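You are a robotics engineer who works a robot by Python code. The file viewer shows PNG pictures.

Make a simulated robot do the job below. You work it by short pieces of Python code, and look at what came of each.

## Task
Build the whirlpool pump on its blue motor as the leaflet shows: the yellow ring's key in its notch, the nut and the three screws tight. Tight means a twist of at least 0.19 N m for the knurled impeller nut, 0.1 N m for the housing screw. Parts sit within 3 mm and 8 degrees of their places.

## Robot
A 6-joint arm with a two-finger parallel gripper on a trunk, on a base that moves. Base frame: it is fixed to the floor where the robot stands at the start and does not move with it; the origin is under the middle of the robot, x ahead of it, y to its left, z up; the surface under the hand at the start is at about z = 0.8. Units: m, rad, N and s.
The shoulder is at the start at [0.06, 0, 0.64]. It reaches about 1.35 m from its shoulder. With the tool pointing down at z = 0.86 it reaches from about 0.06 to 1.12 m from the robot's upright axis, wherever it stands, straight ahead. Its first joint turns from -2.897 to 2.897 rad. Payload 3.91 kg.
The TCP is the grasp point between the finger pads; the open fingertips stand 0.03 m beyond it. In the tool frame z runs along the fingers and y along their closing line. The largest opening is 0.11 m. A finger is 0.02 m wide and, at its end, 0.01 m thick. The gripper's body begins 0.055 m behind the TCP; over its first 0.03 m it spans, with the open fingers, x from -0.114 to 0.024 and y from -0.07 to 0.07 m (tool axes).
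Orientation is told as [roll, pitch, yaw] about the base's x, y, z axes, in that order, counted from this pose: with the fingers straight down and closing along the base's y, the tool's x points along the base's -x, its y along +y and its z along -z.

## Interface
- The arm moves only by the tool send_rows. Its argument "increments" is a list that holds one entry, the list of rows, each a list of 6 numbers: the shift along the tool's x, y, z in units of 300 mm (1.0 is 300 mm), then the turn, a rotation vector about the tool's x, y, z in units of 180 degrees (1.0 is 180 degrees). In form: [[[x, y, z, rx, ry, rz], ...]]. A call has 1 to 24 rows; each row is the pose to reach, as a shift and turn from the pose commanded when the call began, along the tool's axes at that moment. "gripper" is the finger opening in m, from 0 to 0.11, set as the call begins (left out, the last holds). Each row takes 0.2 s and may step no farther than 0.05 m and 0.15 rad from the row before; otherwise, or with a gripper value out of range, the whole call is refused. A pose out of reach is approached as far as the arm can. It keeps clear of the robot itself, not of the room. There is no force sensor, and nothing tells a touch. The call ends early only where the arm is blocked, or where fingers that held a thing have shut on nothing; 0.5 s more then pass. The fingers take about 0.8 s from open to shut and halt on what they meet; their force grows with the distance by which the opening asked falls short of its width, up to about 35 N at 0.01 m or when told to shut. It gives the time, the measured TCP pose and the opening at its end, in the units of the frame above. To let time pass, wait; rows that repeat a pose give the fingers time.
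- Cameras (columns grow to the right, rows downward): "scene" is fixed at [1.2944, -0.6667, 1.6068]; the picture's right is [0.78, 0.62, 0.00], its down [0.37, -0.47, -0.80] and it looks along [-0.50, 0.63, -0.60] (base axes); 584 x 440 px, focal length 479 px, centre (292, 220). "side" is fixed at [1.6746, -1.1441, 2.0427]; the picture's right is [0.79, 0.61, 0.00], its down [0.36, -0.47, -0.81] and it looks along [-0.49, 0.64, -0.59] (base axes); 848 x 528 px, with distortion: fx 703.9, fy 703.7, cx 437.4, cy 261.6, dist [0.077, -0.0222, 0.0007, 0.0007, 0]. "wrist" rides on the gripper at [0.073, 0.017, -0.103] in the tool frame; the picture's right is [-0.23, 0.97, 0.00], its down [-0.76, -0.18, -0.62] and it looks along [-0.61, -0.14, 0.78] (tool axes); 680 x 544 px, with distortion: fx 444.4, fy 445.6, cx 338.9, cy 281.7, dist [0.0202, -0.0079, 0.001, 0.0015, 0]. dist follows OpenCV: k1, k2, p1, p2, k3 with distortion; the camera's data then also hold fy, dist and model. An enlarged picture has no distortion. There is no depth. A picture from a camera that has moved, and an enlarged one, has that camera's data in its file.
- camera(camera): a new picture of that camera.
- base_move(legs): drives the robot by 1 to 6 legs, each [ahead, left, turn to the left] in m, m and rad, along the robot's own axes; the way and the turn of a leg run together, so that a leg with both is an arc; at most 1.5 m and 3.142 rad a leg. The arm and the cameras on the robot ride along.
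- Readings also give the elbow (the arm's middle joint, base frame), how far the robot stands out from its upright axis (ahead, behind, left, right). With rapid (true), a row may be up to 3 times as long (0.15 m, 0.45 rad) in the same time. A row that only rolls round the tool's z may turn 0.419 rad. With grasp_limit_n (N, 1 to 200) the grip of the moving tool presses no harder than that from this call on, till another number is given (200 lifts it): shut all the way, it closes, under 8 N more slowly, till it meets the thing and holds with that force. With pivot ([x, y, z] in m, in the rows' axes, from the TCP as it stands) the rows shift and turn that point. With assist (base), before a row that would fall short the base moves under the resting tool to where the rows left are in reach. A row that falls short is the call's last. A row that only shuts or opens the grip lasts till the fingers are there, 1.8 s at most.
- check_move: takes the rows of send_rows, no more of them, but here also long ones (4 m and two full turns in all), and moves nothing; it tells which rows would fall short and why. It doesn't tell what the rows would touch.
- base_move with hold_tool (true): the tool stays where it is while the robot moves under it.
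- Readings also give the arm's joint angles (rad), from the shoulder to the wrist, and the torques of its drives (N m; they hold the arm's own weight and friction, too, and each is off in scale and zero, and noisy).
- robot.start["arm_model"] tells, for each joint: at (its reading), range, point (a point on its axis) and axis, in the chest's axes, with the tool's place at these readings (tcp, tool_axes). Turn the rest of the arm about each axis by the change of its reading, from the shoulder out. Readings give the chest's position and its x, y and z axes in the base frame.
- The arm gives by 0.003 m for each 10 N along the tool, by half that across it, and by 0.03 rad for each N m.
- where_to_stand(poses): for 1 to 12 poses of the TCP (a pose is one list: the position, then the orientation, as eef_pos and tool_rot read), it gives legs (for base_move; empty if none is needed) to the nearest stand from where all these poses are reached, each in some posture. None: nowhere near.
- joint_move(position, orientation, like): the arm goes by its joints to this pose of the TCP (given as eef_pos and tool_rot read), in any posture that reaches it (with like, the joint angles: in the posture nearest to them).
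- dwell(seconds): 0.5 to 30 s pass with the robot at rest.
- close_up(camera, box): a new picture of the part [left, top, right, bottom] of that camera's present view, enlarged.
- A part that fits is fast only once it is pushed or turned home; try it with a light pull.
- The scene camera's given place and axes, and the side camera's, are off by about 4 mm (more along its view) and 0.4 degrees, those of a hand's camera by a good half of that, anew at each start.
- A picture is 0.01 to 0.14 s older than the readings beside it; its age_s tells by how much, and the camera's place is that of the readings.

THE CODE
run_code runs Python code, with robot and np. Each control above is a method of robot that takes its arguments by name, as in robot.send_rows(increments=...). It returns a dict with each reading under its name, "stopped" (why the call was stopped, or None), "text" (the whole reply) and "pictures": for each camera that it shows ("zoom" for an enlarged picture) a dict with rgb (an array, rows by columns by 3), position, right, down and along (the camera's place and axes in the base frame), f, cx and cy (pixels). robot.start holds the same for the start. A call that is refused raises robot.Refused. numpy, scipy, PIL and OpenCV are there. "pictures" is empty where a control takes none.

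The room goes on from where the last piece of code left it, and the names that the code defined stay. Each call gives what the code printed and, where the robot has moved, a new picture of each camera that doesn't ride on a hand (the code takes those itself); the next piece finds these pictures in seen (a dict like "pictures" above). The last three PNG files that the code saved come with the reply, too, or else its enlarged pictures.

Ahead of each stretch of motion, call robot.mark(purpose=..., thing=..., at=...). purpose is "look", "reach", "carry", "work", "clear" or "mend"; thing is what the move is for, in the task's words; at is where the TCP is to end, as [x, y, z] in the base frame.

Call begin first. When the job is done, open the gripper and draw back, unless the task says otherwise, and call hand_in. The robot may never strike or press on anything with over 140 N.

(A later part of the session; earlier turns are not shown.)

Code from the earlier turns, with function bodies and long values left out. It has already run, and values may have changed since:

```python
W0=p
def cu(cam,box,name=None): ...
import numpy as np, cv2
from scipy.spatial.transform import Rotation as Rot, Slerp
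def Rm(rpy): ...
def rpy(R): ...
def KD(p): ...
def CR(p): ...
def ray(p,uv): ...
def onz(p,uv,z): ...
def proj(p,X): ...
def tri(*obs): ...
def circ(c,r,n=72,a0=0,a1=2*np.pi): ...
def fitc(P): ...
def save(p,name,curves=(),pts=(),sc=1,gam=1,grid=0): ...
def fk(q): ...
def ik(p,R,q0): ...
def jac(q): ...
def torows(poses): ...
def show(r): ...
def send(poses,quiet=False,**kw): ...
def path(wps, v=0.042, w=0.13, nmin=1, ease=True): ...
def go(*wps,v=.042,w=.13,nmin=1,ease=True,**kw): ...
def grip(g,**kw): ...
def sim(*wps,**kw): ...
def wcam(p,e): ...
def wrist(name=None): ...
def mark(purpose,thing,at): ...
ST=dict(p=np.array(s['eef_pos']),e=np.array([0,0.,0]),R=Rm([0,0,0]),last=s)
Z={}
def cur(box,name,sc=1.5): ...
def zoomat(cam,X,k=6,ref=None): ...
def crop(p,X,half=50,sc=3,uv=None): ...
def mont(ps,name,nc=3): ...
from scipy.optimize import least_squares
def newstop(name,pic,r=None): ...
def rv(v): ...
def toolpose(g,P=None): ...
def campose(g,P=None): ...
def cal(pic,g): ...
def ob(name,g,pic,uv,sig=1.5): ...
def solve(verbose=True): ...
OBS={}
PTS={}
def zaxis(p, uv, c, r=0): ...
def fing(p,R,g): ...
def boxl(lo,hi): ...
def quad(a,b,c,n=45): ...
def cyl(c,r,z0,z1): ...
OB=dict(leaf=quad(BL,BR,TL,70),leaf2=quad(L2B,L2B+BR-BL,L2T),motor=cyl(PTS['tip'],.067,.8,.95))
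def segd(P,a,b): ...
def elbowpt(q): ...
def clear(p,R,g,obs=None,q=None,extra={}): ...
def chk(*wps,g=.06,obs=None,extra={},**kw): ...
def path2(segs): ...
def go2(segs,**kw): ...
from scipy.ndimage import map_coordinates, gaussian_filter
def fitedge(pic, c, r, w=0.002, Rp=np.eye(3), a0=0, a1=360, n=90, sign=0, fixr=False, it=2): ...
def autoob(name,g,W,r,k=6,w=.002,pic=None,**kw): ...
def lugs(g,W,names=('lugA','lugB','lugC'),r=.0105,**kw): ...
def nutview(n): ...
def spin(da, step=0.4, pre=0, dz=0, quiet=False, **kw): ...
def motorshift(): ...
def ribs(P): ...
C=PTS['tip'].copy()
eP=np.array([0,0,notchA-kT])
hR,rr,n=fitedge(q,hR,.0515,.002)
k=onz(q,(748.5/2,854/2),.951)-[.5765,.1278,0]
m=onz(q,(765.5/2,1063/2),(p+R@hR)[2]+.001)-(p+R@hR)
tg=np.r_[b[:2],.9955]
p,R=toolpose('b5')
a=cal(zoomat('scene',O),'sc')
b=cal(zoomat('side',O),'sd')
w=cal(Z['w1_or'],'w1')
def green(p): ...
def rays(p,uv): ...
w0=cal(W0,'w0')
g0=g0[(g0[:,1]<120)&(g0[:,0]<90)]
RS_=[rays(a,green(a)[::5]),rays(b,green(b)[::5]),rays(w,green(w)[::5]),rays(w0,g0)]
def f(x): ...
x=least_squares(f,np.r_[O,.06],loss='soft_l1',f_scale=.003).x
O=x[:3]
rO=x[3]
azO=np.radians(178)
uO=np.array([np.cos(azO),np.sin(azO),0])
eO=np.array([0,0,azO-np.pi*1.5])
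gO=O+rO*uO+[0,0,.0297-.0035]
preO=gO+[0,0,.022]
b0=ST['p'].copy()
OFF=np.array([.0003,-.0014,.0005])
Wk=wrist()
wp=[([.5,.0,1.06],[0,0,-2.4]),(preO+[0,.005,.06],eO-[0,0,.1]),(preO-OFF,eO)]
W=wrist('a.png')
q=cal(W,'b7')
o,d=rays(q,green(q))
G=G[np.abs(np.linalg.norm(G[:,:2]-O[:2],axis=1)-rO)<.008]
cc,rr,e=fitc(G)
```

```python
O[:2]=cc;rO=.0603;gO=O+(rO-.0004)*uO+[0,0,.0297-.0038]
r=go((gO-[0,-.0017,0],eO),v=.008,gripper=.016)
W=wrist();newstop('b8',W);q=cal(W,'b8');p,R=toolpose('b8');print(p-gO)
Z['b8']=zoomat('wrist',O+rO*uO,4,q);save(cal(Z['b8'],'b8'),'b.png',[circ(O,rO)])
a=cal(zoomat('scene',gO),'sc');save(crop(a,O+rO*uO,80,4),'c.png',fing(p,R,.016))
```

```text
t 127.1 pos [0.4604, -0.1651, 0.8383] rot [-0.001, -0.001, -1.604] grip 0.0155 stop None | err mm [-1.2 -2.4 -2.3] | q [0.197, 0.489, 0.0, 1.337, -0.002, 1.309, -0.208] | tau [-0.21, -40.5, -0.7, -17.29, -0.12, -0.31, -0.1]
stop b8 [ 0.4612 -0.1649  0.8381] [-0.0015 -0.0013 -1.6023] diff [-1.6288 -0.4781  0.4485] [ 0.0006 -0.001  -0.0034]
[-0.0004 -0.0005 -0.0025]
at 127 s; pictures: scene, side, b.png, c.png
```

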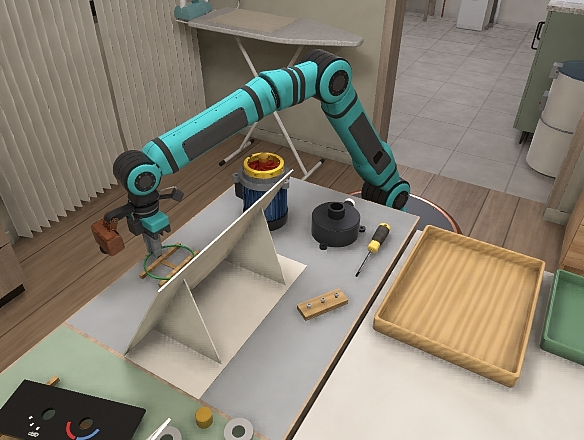

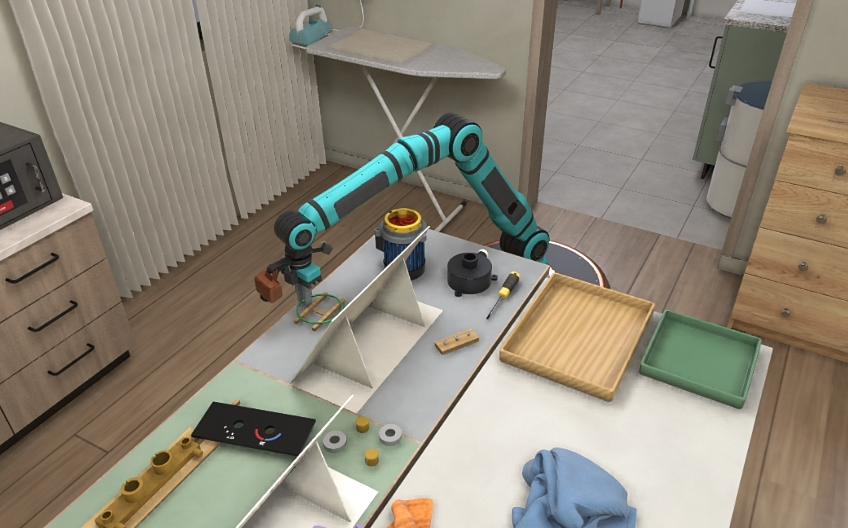

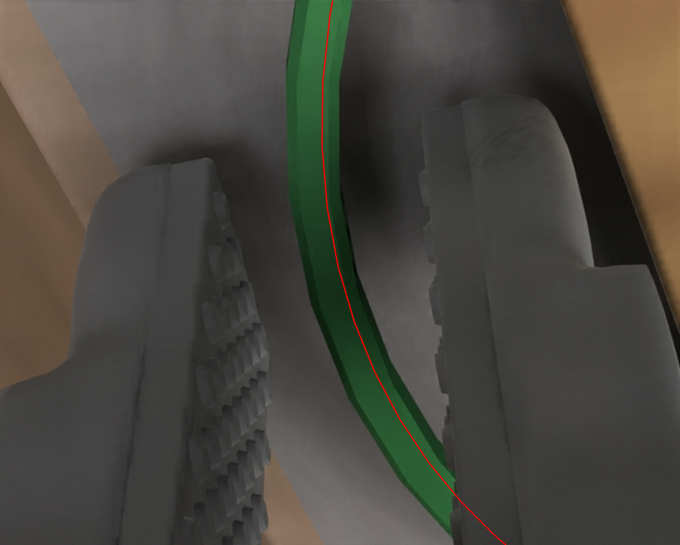

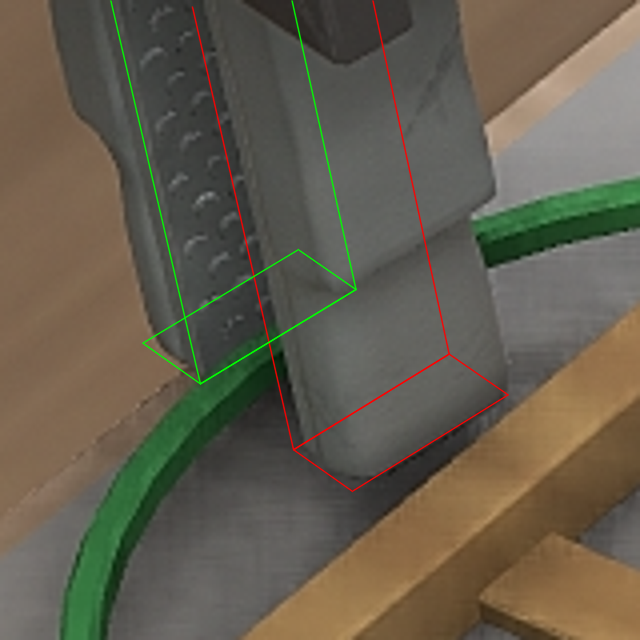

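```python
r=go((ST['p']+[0,0,.002],eO))
r=grip(0.,grasp_limit_n=20)
W=wrist();newstop('b9',W);p,R=toolpose('b9');hO=R.T@(O-p);print(hO)
mark('carry','green O-ring',[.52,.13,1.015])
b0=ST['p'].copy()
r=go((b0+[0,.004,.04],eO),v=.016)
W=wrist('a.png');newstop('b10',W)
def fitO(pics,c0,n0):
    RS=[]
    for q in pics:
        g=green(q);u=proj(q,c0+circ([0,0,0],rO,200)@Rot.align_vectors([n0],[[0,0,1]])[0].as_matrix().T)
        from scipy.spatial import cKDTree
        dd=cKDTree(u).query(g)[0];g=g[dd<q['f']*.02/np.linalg.norm(c0-q['position'])];g=g[::max(1,len(g)//1500)];RS.append(rays(q,g))
    def f(x):
        n=np.r_[x[3:5],1];n/=np.linalg.norm(n)
        return np.concatenate([np.linalg.norm(o+d*(((x[:3]-o)@n)/(d@n))[:,None]-x[:3],axis=1)-rO for o,d in RS])
    x=least_squares(f,np.r_[c0,np.array(n0[:2])/n0[2]],loss='soft_l1',f_scale=.004).x;n=np.r_[x[3:5],1];n/=np.linalg.norm(n)
    print('O',x[:3],n,np.percentile(f(x),[2,50,98]));return x[:3],n
p,R=toolpose('b10');c0=p+R@hO
c1,n1=fitO([cal(W,'b10'),cal(zoomat('scene',c0),'sc'),cal(zoomat('side',c0),'sd')],c0,[0,0,1]);print(R.T@(c1-p),R.T@n1)
```

```text
t 127.7 pos [0.4629, -0.1638, 0.8407] rot [-0.001, -0.001, -1.604] grip 0.0155 stop None | err mm [ 1.3 -1.1 -1.9] | q [0.195, 0.487, 0.0, 1.335, -0.002, 1.312, -0.206] | tau [-0.56, -40.29, -0.65, -17.31, -0.17, -0.28, -0.04]
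t 128.4 pos [0.463, -0.1643, 0.8412] rot [0.0, 0.0, -1.604] grip 0.0032 stop None | err mm [ 1.4 -1.6 -1.4] | q [0.195, 0.489, 0.0, 1.333, 0.0, 1.316, -0.206] | tau [-0.05, -39.53, -0.68, -17.42, -0.03, -0.24, -0.09]
stop b9 [ 0.463 -0.164  0.841] [-0.0001  0.0009 -1.6034] diff [ 0.0346 -0.5711  0.4318] [-0.0018 -0.0001 -0.0012]
[-0.0006  0.0585  0.0263]
t 129.7 pos [0.4627, -0.1606, 0.8813] rot [0.003, 0.002, -1.602] grip 0.0037 stop None | err mm [ 1.1 -1.9 -1.3] | q [0.197, 0.471, 0.0, 1.286, 0.0, 1.382, -0.208] | tau [-0.61, -39.94, -0.66, -17.46, -0.11, -0.16, -0.08]
stop b10 [ 0.4631 -0.1597  0.8805] [ 0.002   0.0015 -1.602 ] diff [-0.7417 -1.7567  1.5845] [ 0.001 -0.002  0.   ]
O [ 0.5227 -0.1621  0.8554] [-0.0073 -0.0046  1.    ] [-0.0038 -0.0002  0.0035]
[-0.0006  0.0596  0.0252] [-0.0034 -0.0051 -1.    ]
at 130 s; pictures: scene, side, a.png
```

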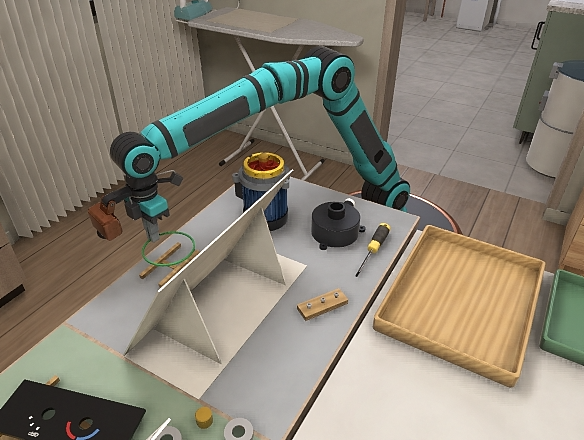

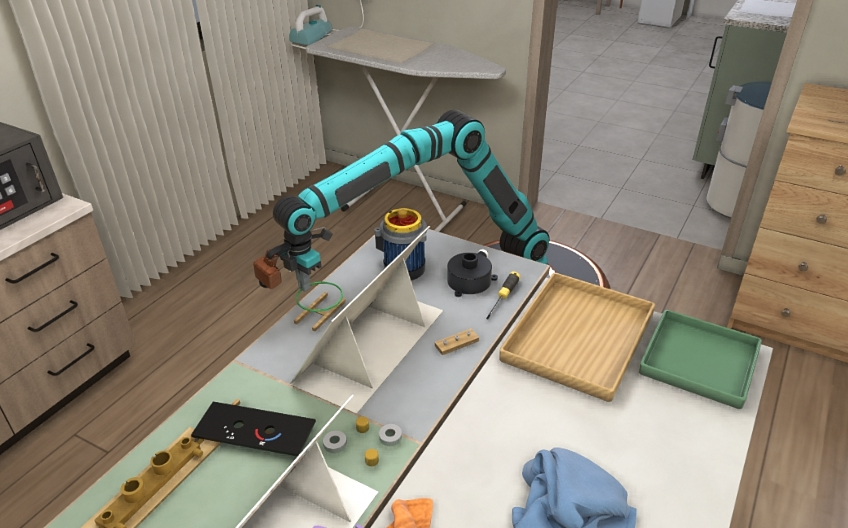

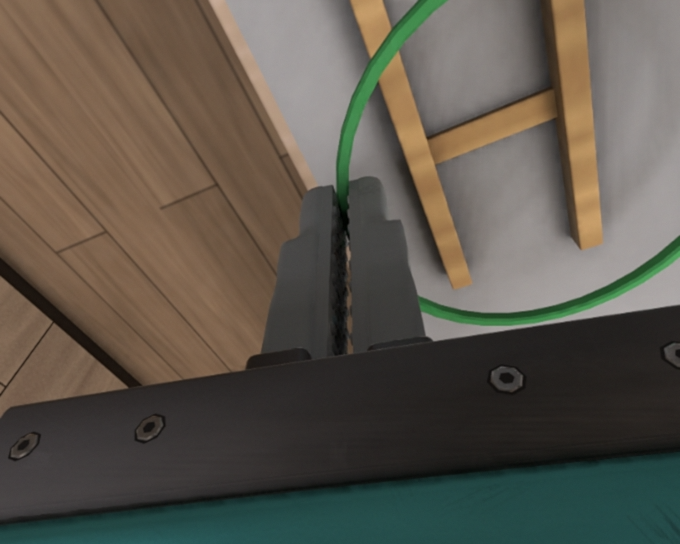

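```python
hO=R.T@(c1-p);nO=R.T@n1
th=np.radians(17.3);RP=rv(th*np.cross([0,0,1],-uO))@Rm(eO);eP=rpy(RP);print(eP,RP@nO)
zc=.9525+rO*np.sin(np.radians(17))
fin=np.r_[C[:2],zc]-.0023*uO-RP@hO;pre=fin-.0012*uO+[0,0,.016];OFF=np.array([.0004,-.0014,0])
wp=[([.465,-.07,1.02],(eO+eP)/2),(pre+[-.008,-.03,.065],eP),(pre-OFF+[0,0,.025],eP),(pre-OFF,eP)]
P,e=path2([(wp[:-1],.04),(wp[-1:],.012)])
ring=hO+circ([0,0,0],rO,60);allp=np.vstack([OB['leaf'],OB['shaft'],OB['motor']])
from scipy.spatial import cKDTree
T_=cKDTree(allp);print([round(T_.query(p+ring@R.T)[0].min(),3) for p,R in P])
mark('carry','green O-ring',fin)
r=go2([(wp[:-1],.04),(wp[-1:],.012)])
def seeO(n):
    global W
    W=wrist('a.png');newstop(n,W);p,R=toolpose(n);c0=p+R@hO
    a=cal(zoomat('scene',C-[0,0,.025]),'sc');b=cal(zoomat('side',C-[0,0,.025]),'sd');save(a,'c.png',sc=2)
    c1,n1=fitO([cal(W,n),a,b],c0,R@nO);print('rel axis',(c1-C)[:2]*1000,'far z',c1[2]-rO*np.hypot(*n1[:2]),'in tool',R.T@(c1-p),R.T@n1,'off',p-ST['p']);return c1,n1
c1,n1=seeO('b11')
```

```text
[-0.3019  0.     -1.6057] [ 0.2922 -0.0136  0.9563]
[np.float64(0.075), np.float64(0.088), np.float64(0.099), np.float64(0.095), np.float64(0.077), np.float64(0.056), np.float64(0.046), np.float64(0.036), np.float64(0.037), np.float64(0.044), np.float64(0.017), np.float64(0.013), np.float64(0.009), np.float64(0.009), np.float64(0.009)]
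t 133.1 pos [0.5291, 0.1291, 1.0289] rot [-0.299, 0.001, -1.601] grip 0.0037 stop None | err mm [-1.  -2.1  1. ] | q [0.098, -0.075, 0.0, 1.744, -0.298, 1.443, -0.077] | tau [-0.18, -16.14, -0.69, -17.8, -0.4, -0.3, -0.01]
stop b11 [0.5294 0.1296 1.0281] [-0.2988  0.0014 -1.6009] diff [-0.6905 -0.9949  1.5719] [-0.0008  0.0004 -0.0002]
O [0.5799 0.1281 0.987 ] [ 0.2955 -0.0093  0.9553] [-0.0032  0.      0.0031]
rel axis [3.5529 0.5039] far z 0.9692209900142608 in tool [-0.      0.0604  0.0244] [ 0.001   0.0013 -1.    ] off [-0.0006 -0.0016  0.0002]
at 133 s; pictures: scene, side, a.png, c.png
```

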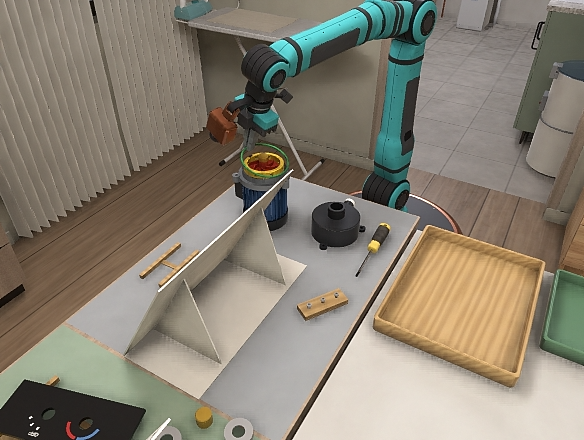

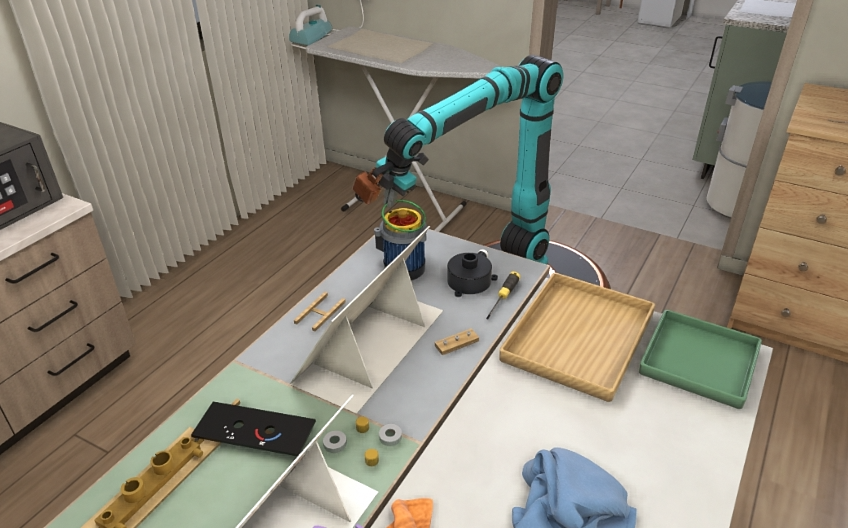

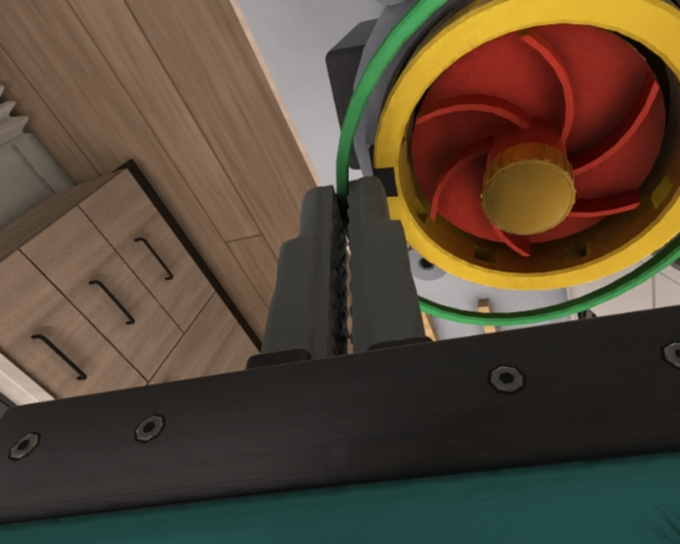

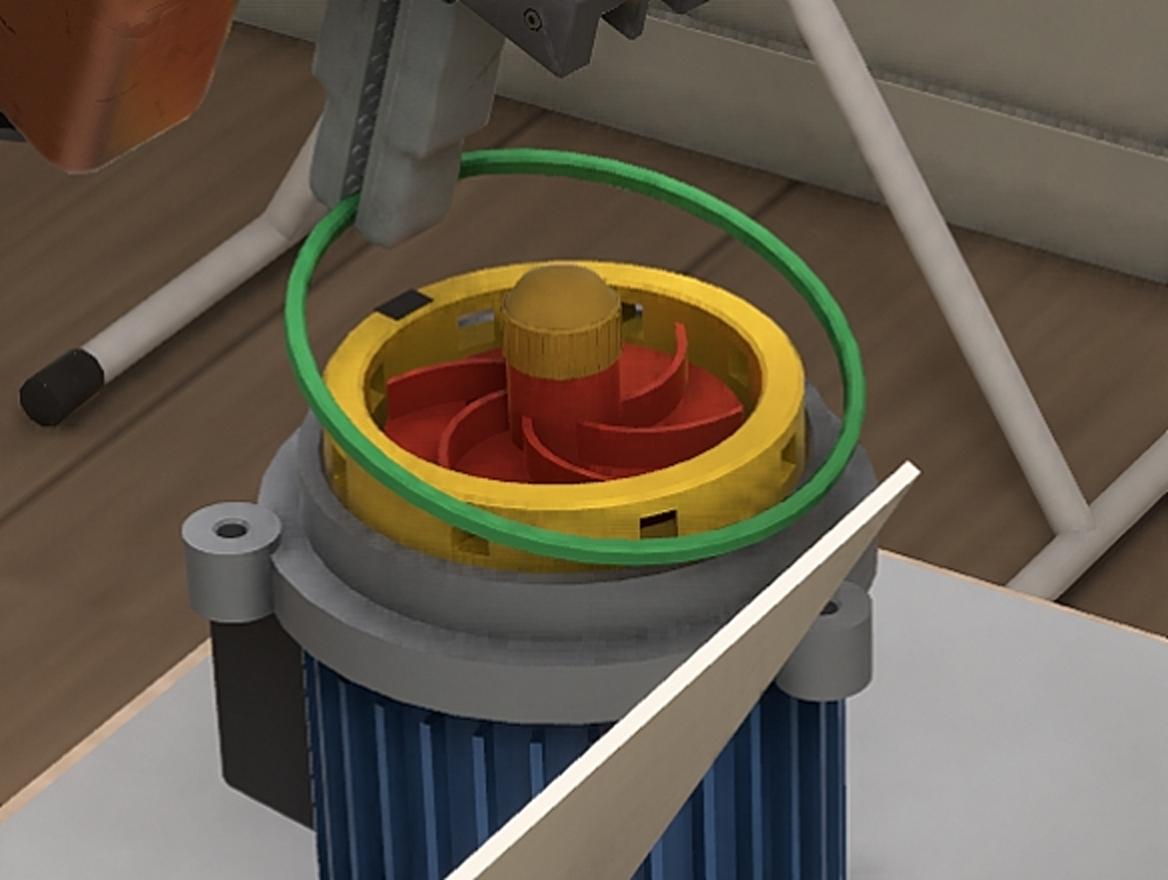

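```python
b0=ST['p'].copy()
r=go((b0+[0,-.0006,-.010],eP),(b0+[-.0011,-.0006,-.0158],eP),v=.004)
c1,n1=seeO('b12')
```

```text
t 134.5 pos [0.5291, 0.1292, 1.0118] rot [-0.297, 0.001, -1.602] grip 0.0037 stop None | err mm [ 0.1 -1.4 -0.3] | q [0.099, -0.072, 0.0, 1.772, -0.298, 1.414, -0.068] | tau [-1.21, -13.79, -0.67, -16.96, -0.3, -0.51, -0.01]
stop b12 [0.5293 0.1292 1.0117] [-0.2964  0.0014 -1.6016] diff [-0.3237 -0.0121  0.206 ] [-0.0008  0.0012 -0.0009]
O [0.5793 0.1272 0.9706] [ 0.2931 -0.0169  0.9559] [-0.0031  0.0001  0.0032]
rel axis [ 2.9013 -0.4477] far z 0.9529394545077083 in tool [-0.0006  0.0599  0.0246] [-0.0065  0.0015 -1.    ] off [ 0.0003 -0.0014 -0.0004]
at 134 s; pictures: scene, side, a.png, c.png
```

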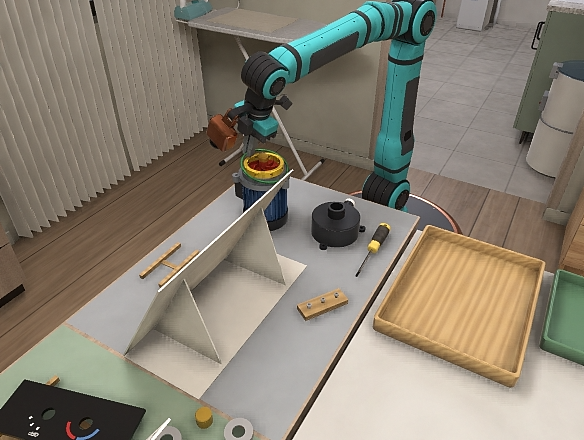

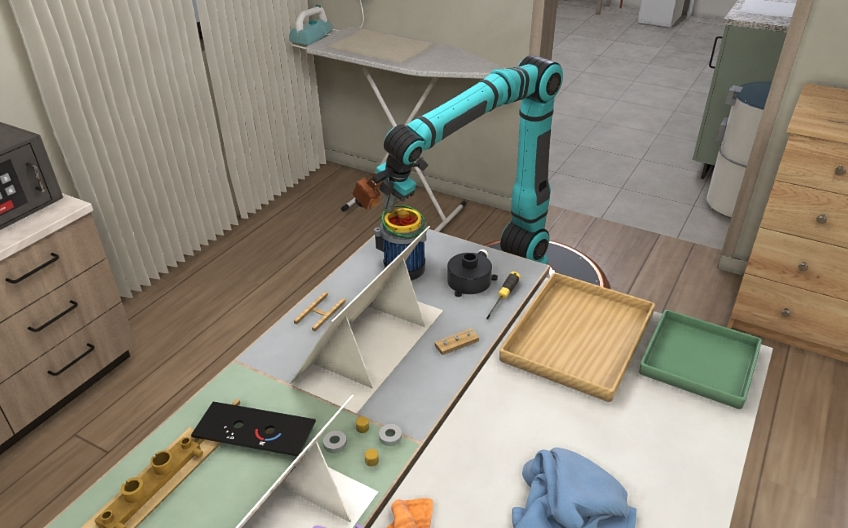

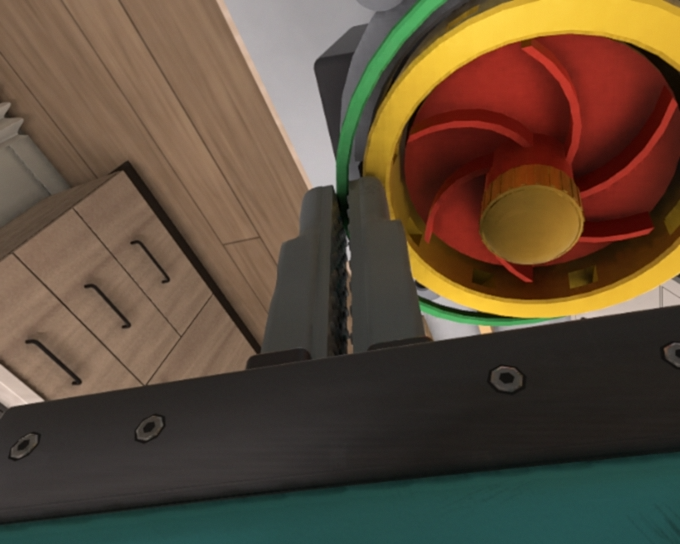

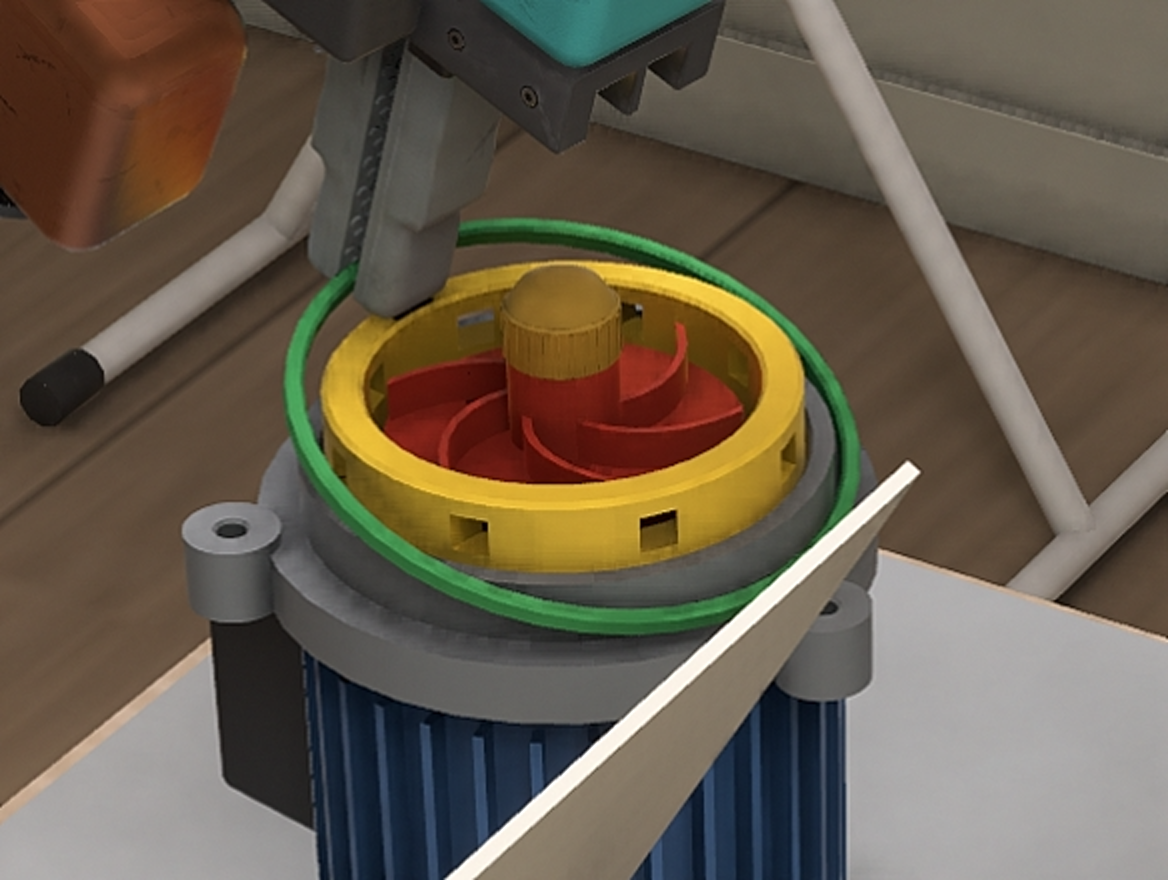

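```python
b0=ST['p'].copy();mark('clear','green O-ring',b0+[0,0,.02])
r=send([(b0,ST['R']),(b0+[0,0,.008],ST['R']),(b0+[0,0,.02],ST['R'])],gripper=.013)
W=wrist('a.png');newstop('b13',W)
a=cal(zoomat('scene',C-[0,0,.025]),'sc');b=cal(zoomat('side',C-[0,0,.025]),'sd');save(a,'c.png',[circ(np.r_[C[:2],.9517],rO)],sc=2)
z=zoomat('wrist',C+.056*uO-[0,0,.04],3,cal(W,'b13'));save(z,'b.png',gam=.7)
```

```text
t 135.8 pos [0.5285, 0.1306, 1.0329] rot [-0.302, -0.004, -1.601] grip 0.0128 stop None | err mm [-0.5  0.   0.8] | q [0.098, -0.075, 0.0, 1.738, -0.304, 1.445, -0.077] | tau [-0.37, -14.96, -0.74, -17.8, -0.49, -0.21, -0.06]
stop b13 [0.5289 0.13   1.0323] [-0.3026 -0.0035 -1.6004] diff [-0.7304  1.2889  1.1116] [-0.0011 -0.0011 -0.0013]
at 136 s; pictures: scene, side, a.png, c.png, b.png
```

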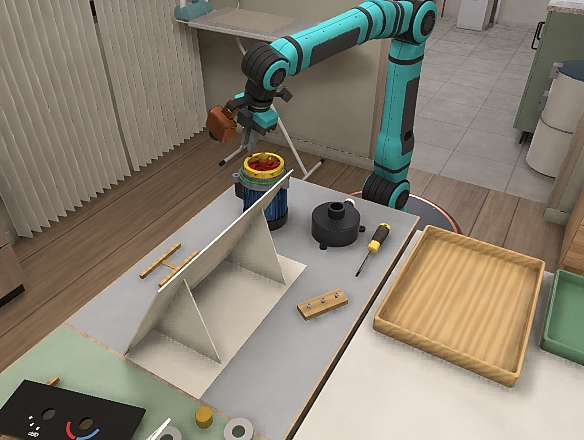

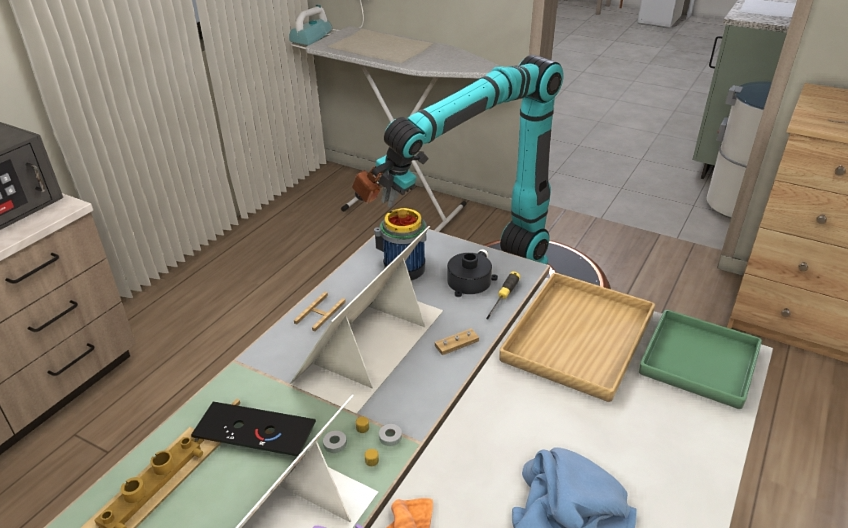

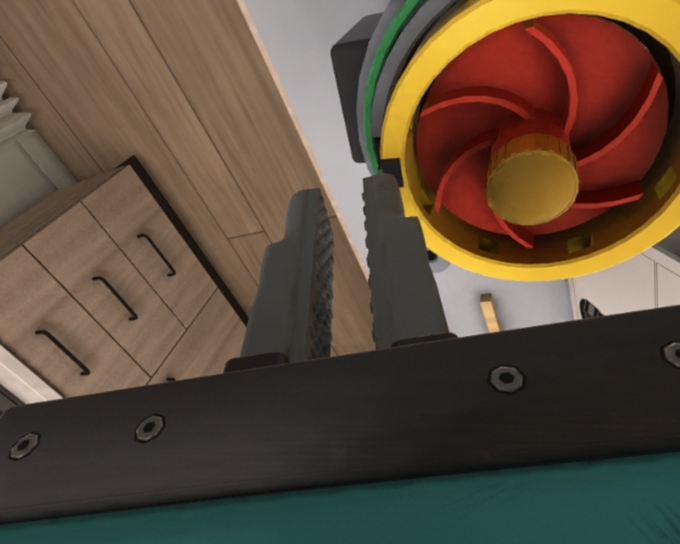

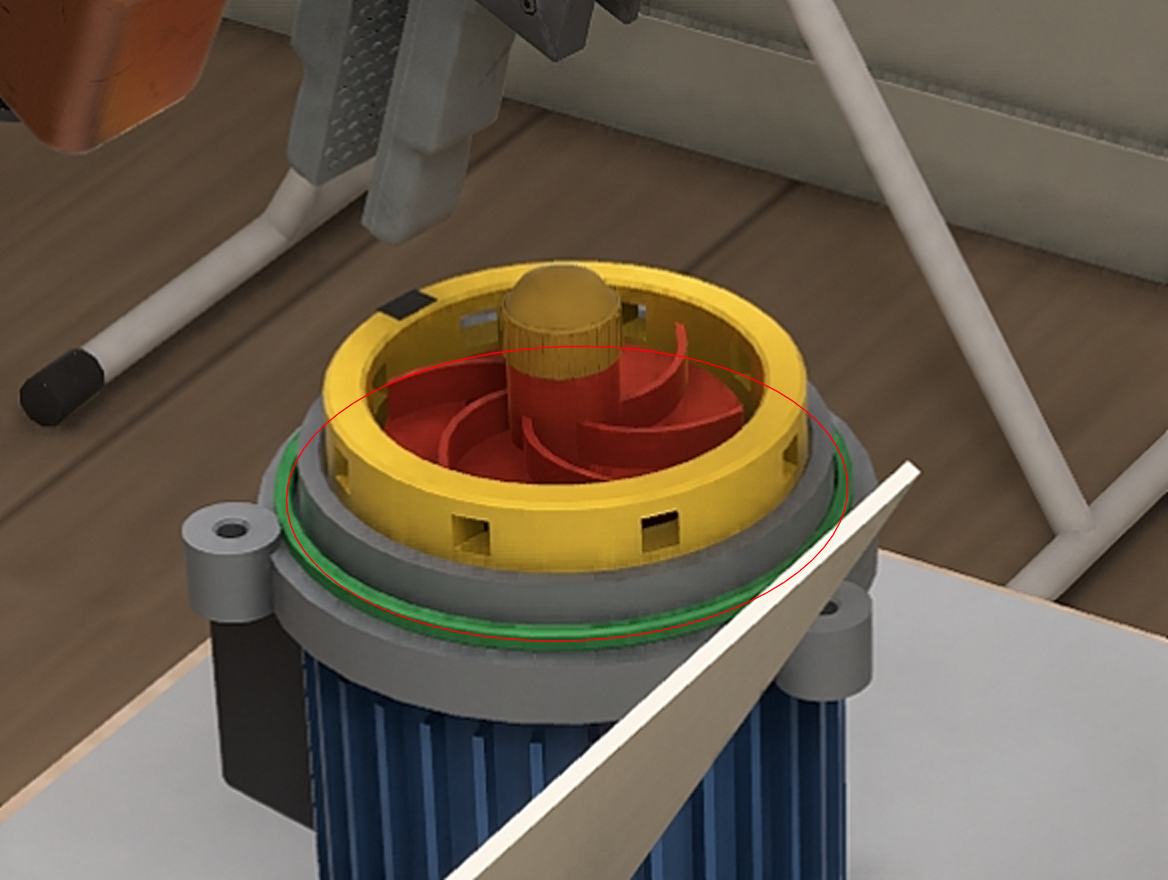

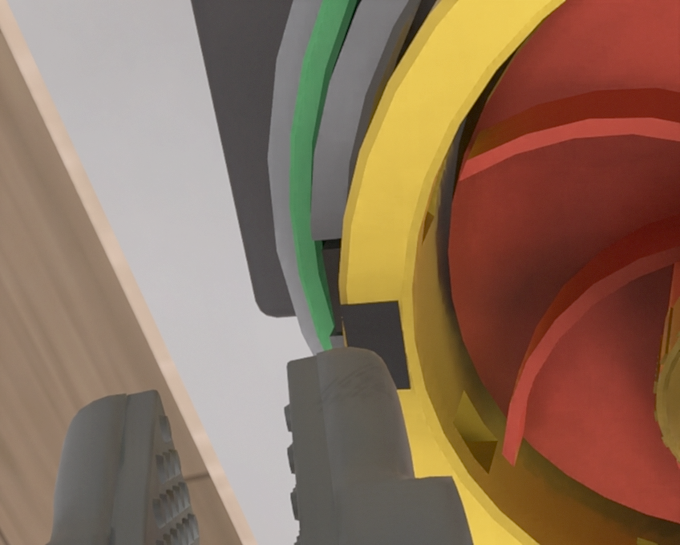

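```python
print(fitO([a,b,cal(W,'b13')],np.r_[C[:2],.9517],[0,0,1]))
H=PTS['inlet'].copy();k=PTS['hl1']-H;hA=np.arctan2(k[1],k[0]);bA=np.arctan2(*(PTS['lugB']-C)[1::-1]);print(np.degrees(hA),np.hypot(*k[:2]),np.degrees(bA))
eH=np.array([0,0,.19-(bA-hA)]);gH=H+[0,0,.0297-.018];preH=H+[0,0,.0297+.012]
wp=[([.62,.21,1.06],[-.12,0,-1.45]),([.74,.22,1.0],eH),(preH-OFF+[0,0,.02],eH),(preH-OFF,eH)]
P=chk(*wp,(gH,eH),g=.068,v=.02,obs=['leaf','shaft','motor'])
mark('reach','pump housing',gH)
r=go(*wp,v=.042,gripper=.068,grasp_limit_n=200)
W=wrist();save(W,'a.png',gam=.7);newstop('b14',W)
z=autoob('inlet','b14',W,.0169,k=3,w=.002);solve(['inlet']);save(cal(z,'b14'),'b.png',[circ(PTS['inlet'],.0169),circ(PTS['inlet']-[0,0,.003],.0225)],gam=.6)
print(toolpose('b14')[0]-ST['p'])
```

```text
O [0.576  0.1276 0.9558] [ 0.0329 -0.0569  0.9978] [-0.0042 -0.      0.0037]
(array([0.576 , 0.1276, 0.9558]), array([ 0.0329, -0.0569,  0.9978]))
-79.5283730558288 0.07330827439979794 -2.143321254785867
21 rows; qmin [-0.24 -0.23  0.    1.74 -0.29  1.25 -0.26] qmax [ 0.09 -0.09  0.    2.05 -0.    1.53 -0.08] clear [(-0.0048, 'f+t', 'shaft', 0), (0.0016, 'f+t', 'shaft', 1), (0.0189, 'f+t', 'shaft', 2)]
t 138.2 pos [0.7599, 0.1992, 0.9249] rot [0.001, -0.001, -1.158] grip 0.0674 stop None | err mm [-0.9  1.4 -1.5] | q [-0.234, -0.171, 0.0, 2.009, 0.002, 1.3, -0.22] | tau [-0.66, -10.67, -0.66, -17.54, -0.15, -0.17, -0.06]
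stop b14 [0.7604 0.199  0.9245] [ 0.0019 -0.0005 -1.1583] diff [-1.0189  0.4749  0.8534] [-0.0017  0.0012  0.0007]
inlet b14 shift mm [0.57 0.39 0.  ] r 16.85 n 89
rms 0.24856303507158875 []
mount [ 0.0033 -2.212   1.1749 -4.5149 -2.7619 -4.3441] +- [0.35 0.14 1.26 1.35 0.82 0.77]
inlet [0.7614 0.1965 0.8846] [0.3 0.3 1.3]
[-0.0008  0.0009 -0.0019]
at 138 s; pictures: scene, side, a.png, b.png
```

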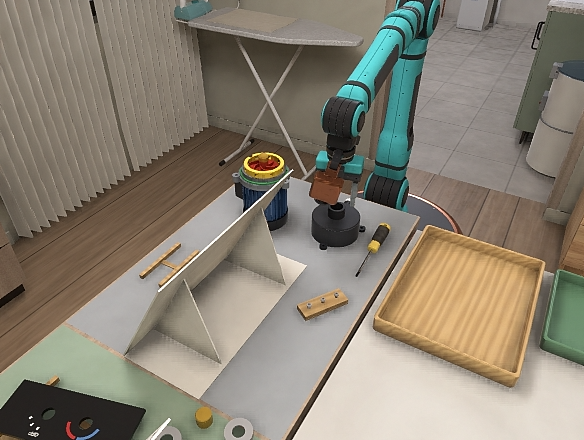

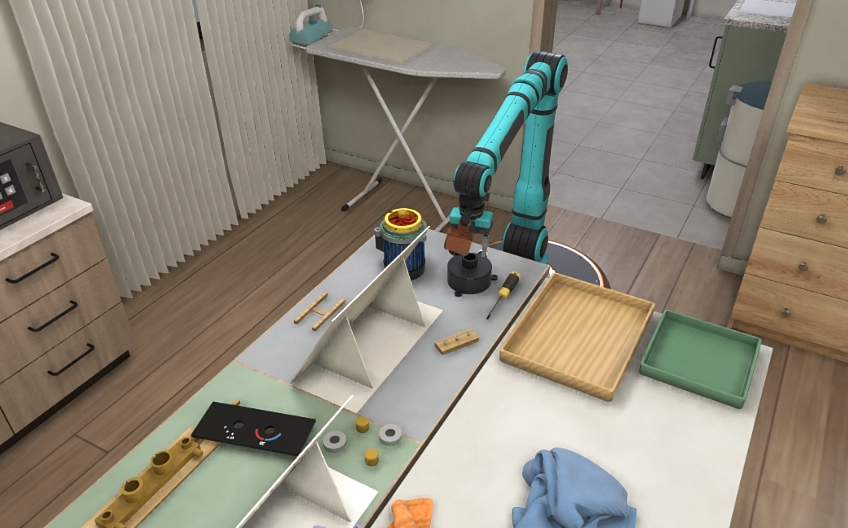

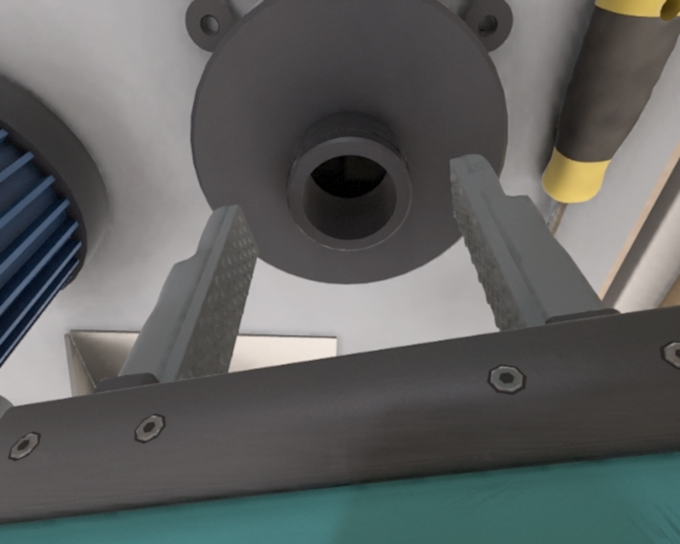

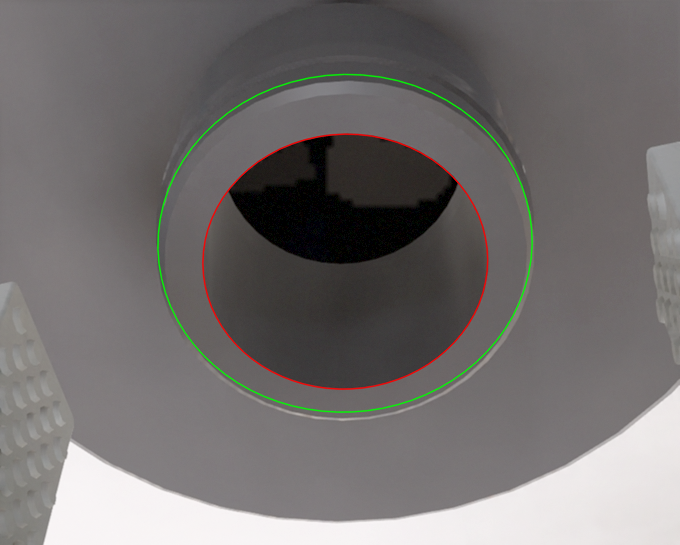

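```python
print(motorshift())
a2=cal(zoomat('scene',C-[0,0,.025]),'sc');b2=cal(zoomat('side',C-[0,0,.025]),'sd')
print('image change',np.abs(gaussian_filter(a2['rgb'].astype(float)-a['rgb'],(1,1,0)))[135:360,90:440].max())
q=crop(b2,C-[0,0,.035],165,4);save(q,'a.png',[circ(np.r_[C[:2],.9517],rO+.0022)])
Z['b14L']=cu('wrist',[155,0,268,90]);Z['b14R']=cu('wrist',[432,0,545,90]);Z['b14sd']=cu('wrist',[420,0,680,240])
for n,z_,u in(('hlC',Z['b14L'],(209,24)),('hlA',Z['b14R'],(488,23))):
    c0=onz(cal(W,'b14'),u,PTS['hl1'][2]);c,rr,nn=fitedge(cal(z_,'b14'),c0,.0039,.001);k=c-PTS['inlet'];print(n,c,rr,nn,np.degrees(np.arctan2(k[1],k[0])),np.hypot(*k[:2]))
mont([(255*(Z[k]['rgb']/255.)**.6).astype(np.uint8) for k in('b14L','b14R')],'b.png')
```

```text
[-0.  -0.1  0. ]
image change 83.8910417499578
hlC [0.6949 0.2272 0.8078] 0.0038151036299281945 57 155.2682591305011 0.07323183734930265
hlA [0.8126 0.2485 0.8078] 0.004164979221986721 79 45.383892831908796 0.0729852537055981
at 138 s; pictures: a.png, b.png
```

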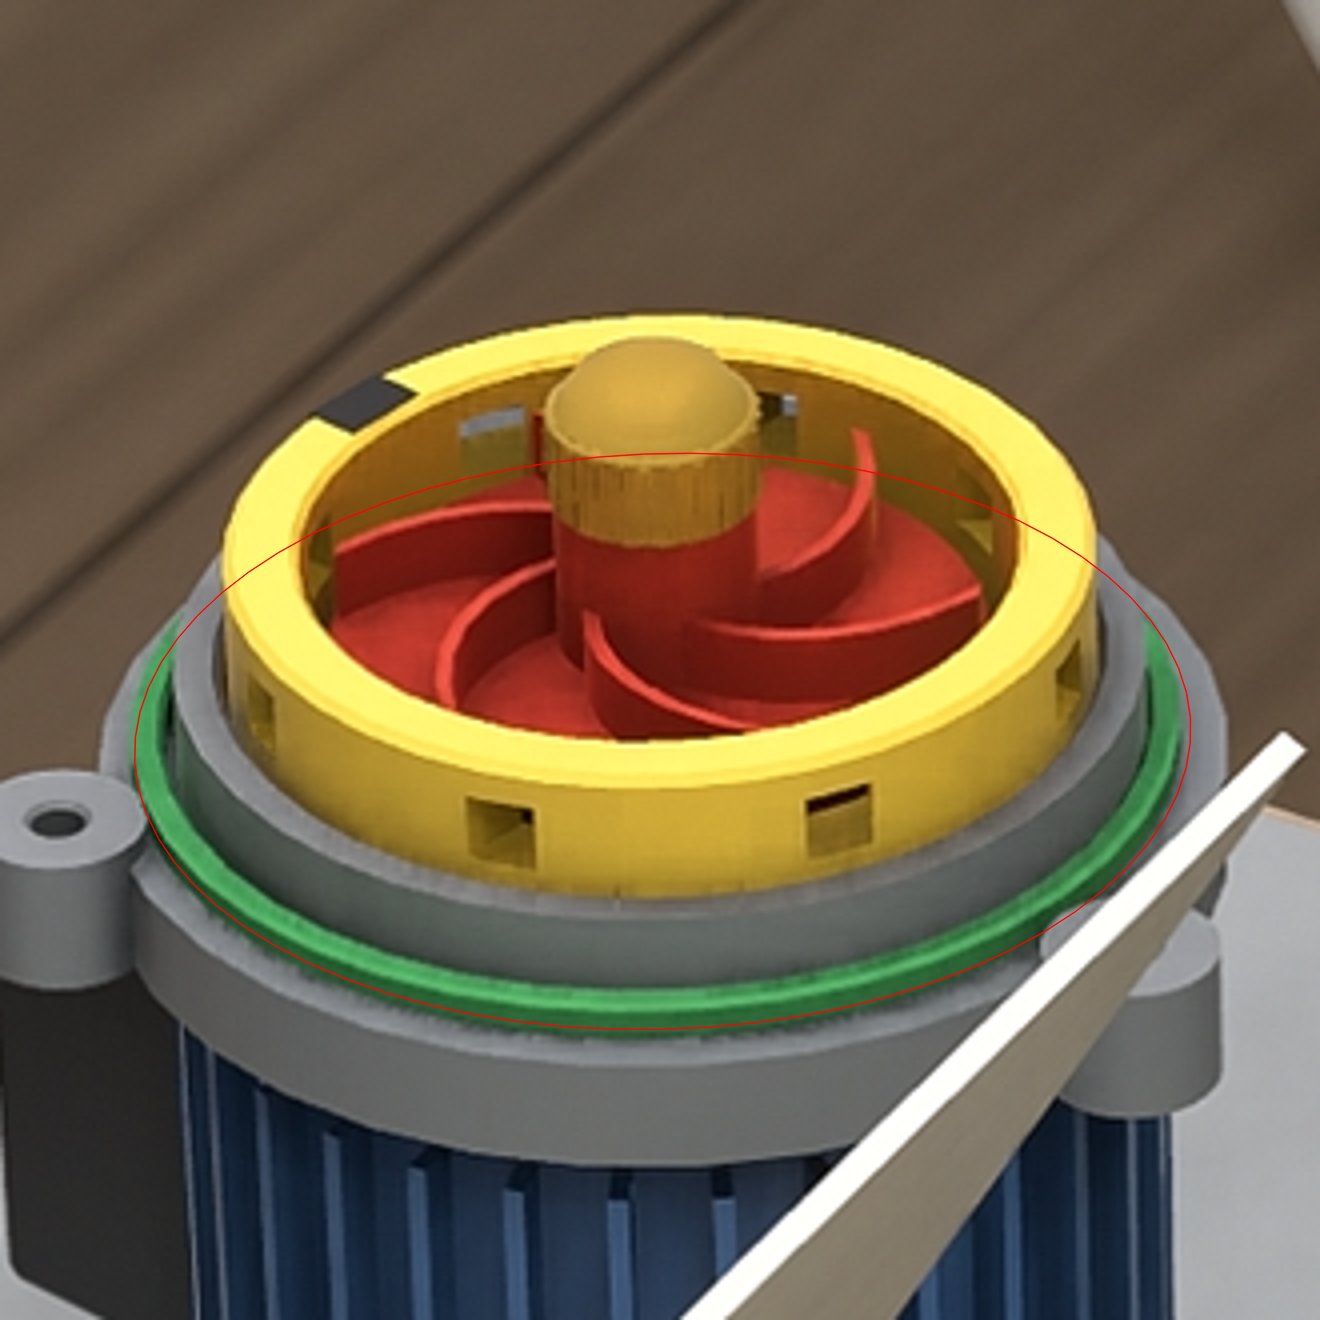

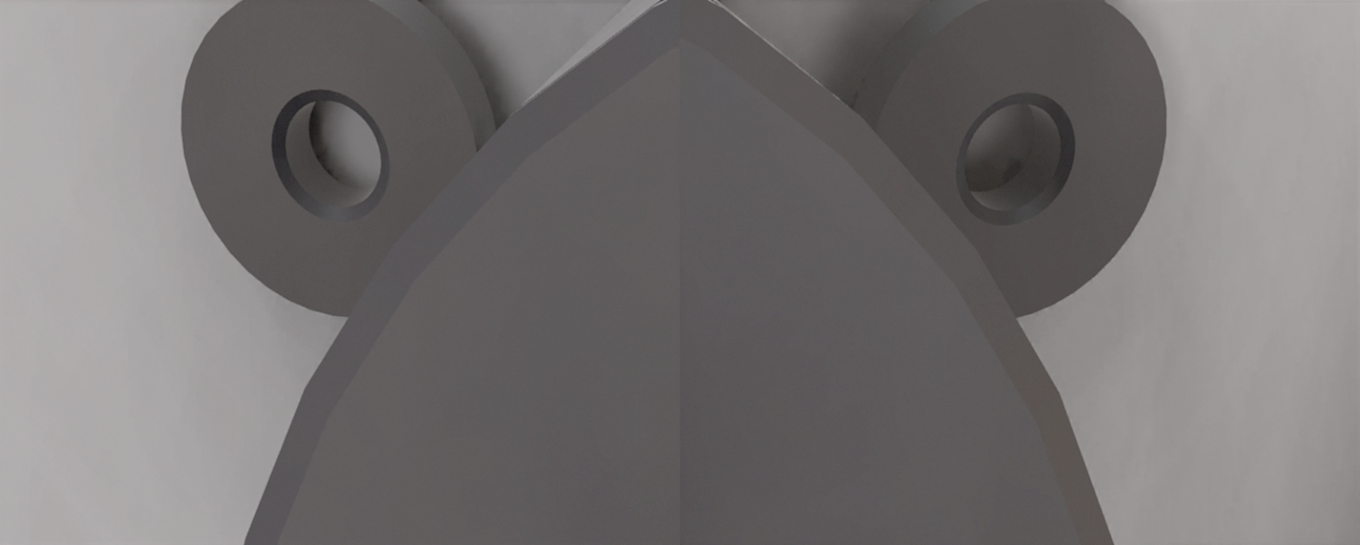

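```python
def shiftvs(ref,new,X,h=22):
    A=crop(cal(ref,'sc'),X,h,4);K1,_=KD(cal(new,'sc'));K0,_=KD(A);M=K0@np.linalg.inv(K1);M[:2,2]+=.5*M[0,0]-.5
    B=cv2.warpAffine(new['rgb'],M[:2],A['rgb'].shape[1::-1],flags=cv2.INTER_CUBIC)
    w=np.eye(2,3,dtype=np.float32);cc,w=cv2.findTransformECC(A['rgb'].mean(2).astype(np.float32),B.mean(2).astype(np.float32),w,cv2.MOTION_TRANSLATION)
    return (w[:,2]/A['f']*np.linalg.norm(X-A['position'])*1000).round(2)
for nm_,im in(('before',a),('now',a2)): print(nm_,[shiftvs(Z['sc7'],im,X) for X in(PTS['lugA']+[-.004,-.005,-.008],PTS['lugB']+[.004,.004,-.012])])
H=PTS['inlet'].copy();hA=np.radians(-79.67);gH=H+[.0002,.0002,.0297-.018]
r=go((gH-[-.0004,-.0006,-.0008],eH),v=.012)
W=wrist();newstop('b15',W);p,R=toolpose('b15');c,rr,n=fitedge(cal(zoomat('wrist',H,3,cal(W,'b15')),'b15'),H,.0169);print(R.T@(c-p),rr,n)
if n>60 and np.abs((R.T@(c-p))[:2]).max()<.003:
    r=grip(0.)
W=wrist();save(W,'a.png',gam=.7);newstop('b16',W);p,R=toolpose('b16')
hH,rr,n=fitedge(cal(zoomat('wrist',H,3,cal(W,'b16')),'tool'),R.T@(c-p),.0169);print(hH,rr,n)
```

```text
before [array([0.07, 0.02]), array([0.01, 0.03])]
now [array([0.04, 0.  ]), array([0.06, 0.  ])]
t 139.4 pos [0.7625, 0.1968, 0.8964] rot [0.001, -0.001, -1.158] grip 0.0674 stop None | err mm [ 0.5 -0.5 -0.7] | q [-0.239, -0.155, 0.0, 2.047, 0.0, 1.246, -0.216] | tau [-0.7, -11.47, -0.68, -17.04, -0.08, -0.31, -0.06]
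stop b15 [0.7632 0.1971 0.8966] [ 0.0005 -0.001  -1.1583] diff [-1.318  -0.6122 -0.372 ] [ 0.0004 -0.0009  0.0005]
[ 0.001  -0.0012  0.012 ] 0.01693319895165717 90
t 140.4 pos [0.7623, 0.1971, 0.8962] rot [-0.001, -0.001, -1.158] grip 0.0446 stop None | err mm [ 0.3 -0.2 -0.9] | q [-0.239, -0.155, 0.0, 2.047, 0.0, 1.248, -0.216] | tau [0.05, -11.23, -0.86, -17.7, 0.02, -0.14, -0.15]
stop b16 [0.7629 0.1974 0.8964] [-0.0007 -0.0005 -1.158 ] diff [-1.2757 -0.6053 -0.4997] [-0.0013  0.0002  0.    ]
[0.0008 0.0001 0.0119] 0.01692630789412217 83
at 140 s; pictures: scene, side, a.png
```

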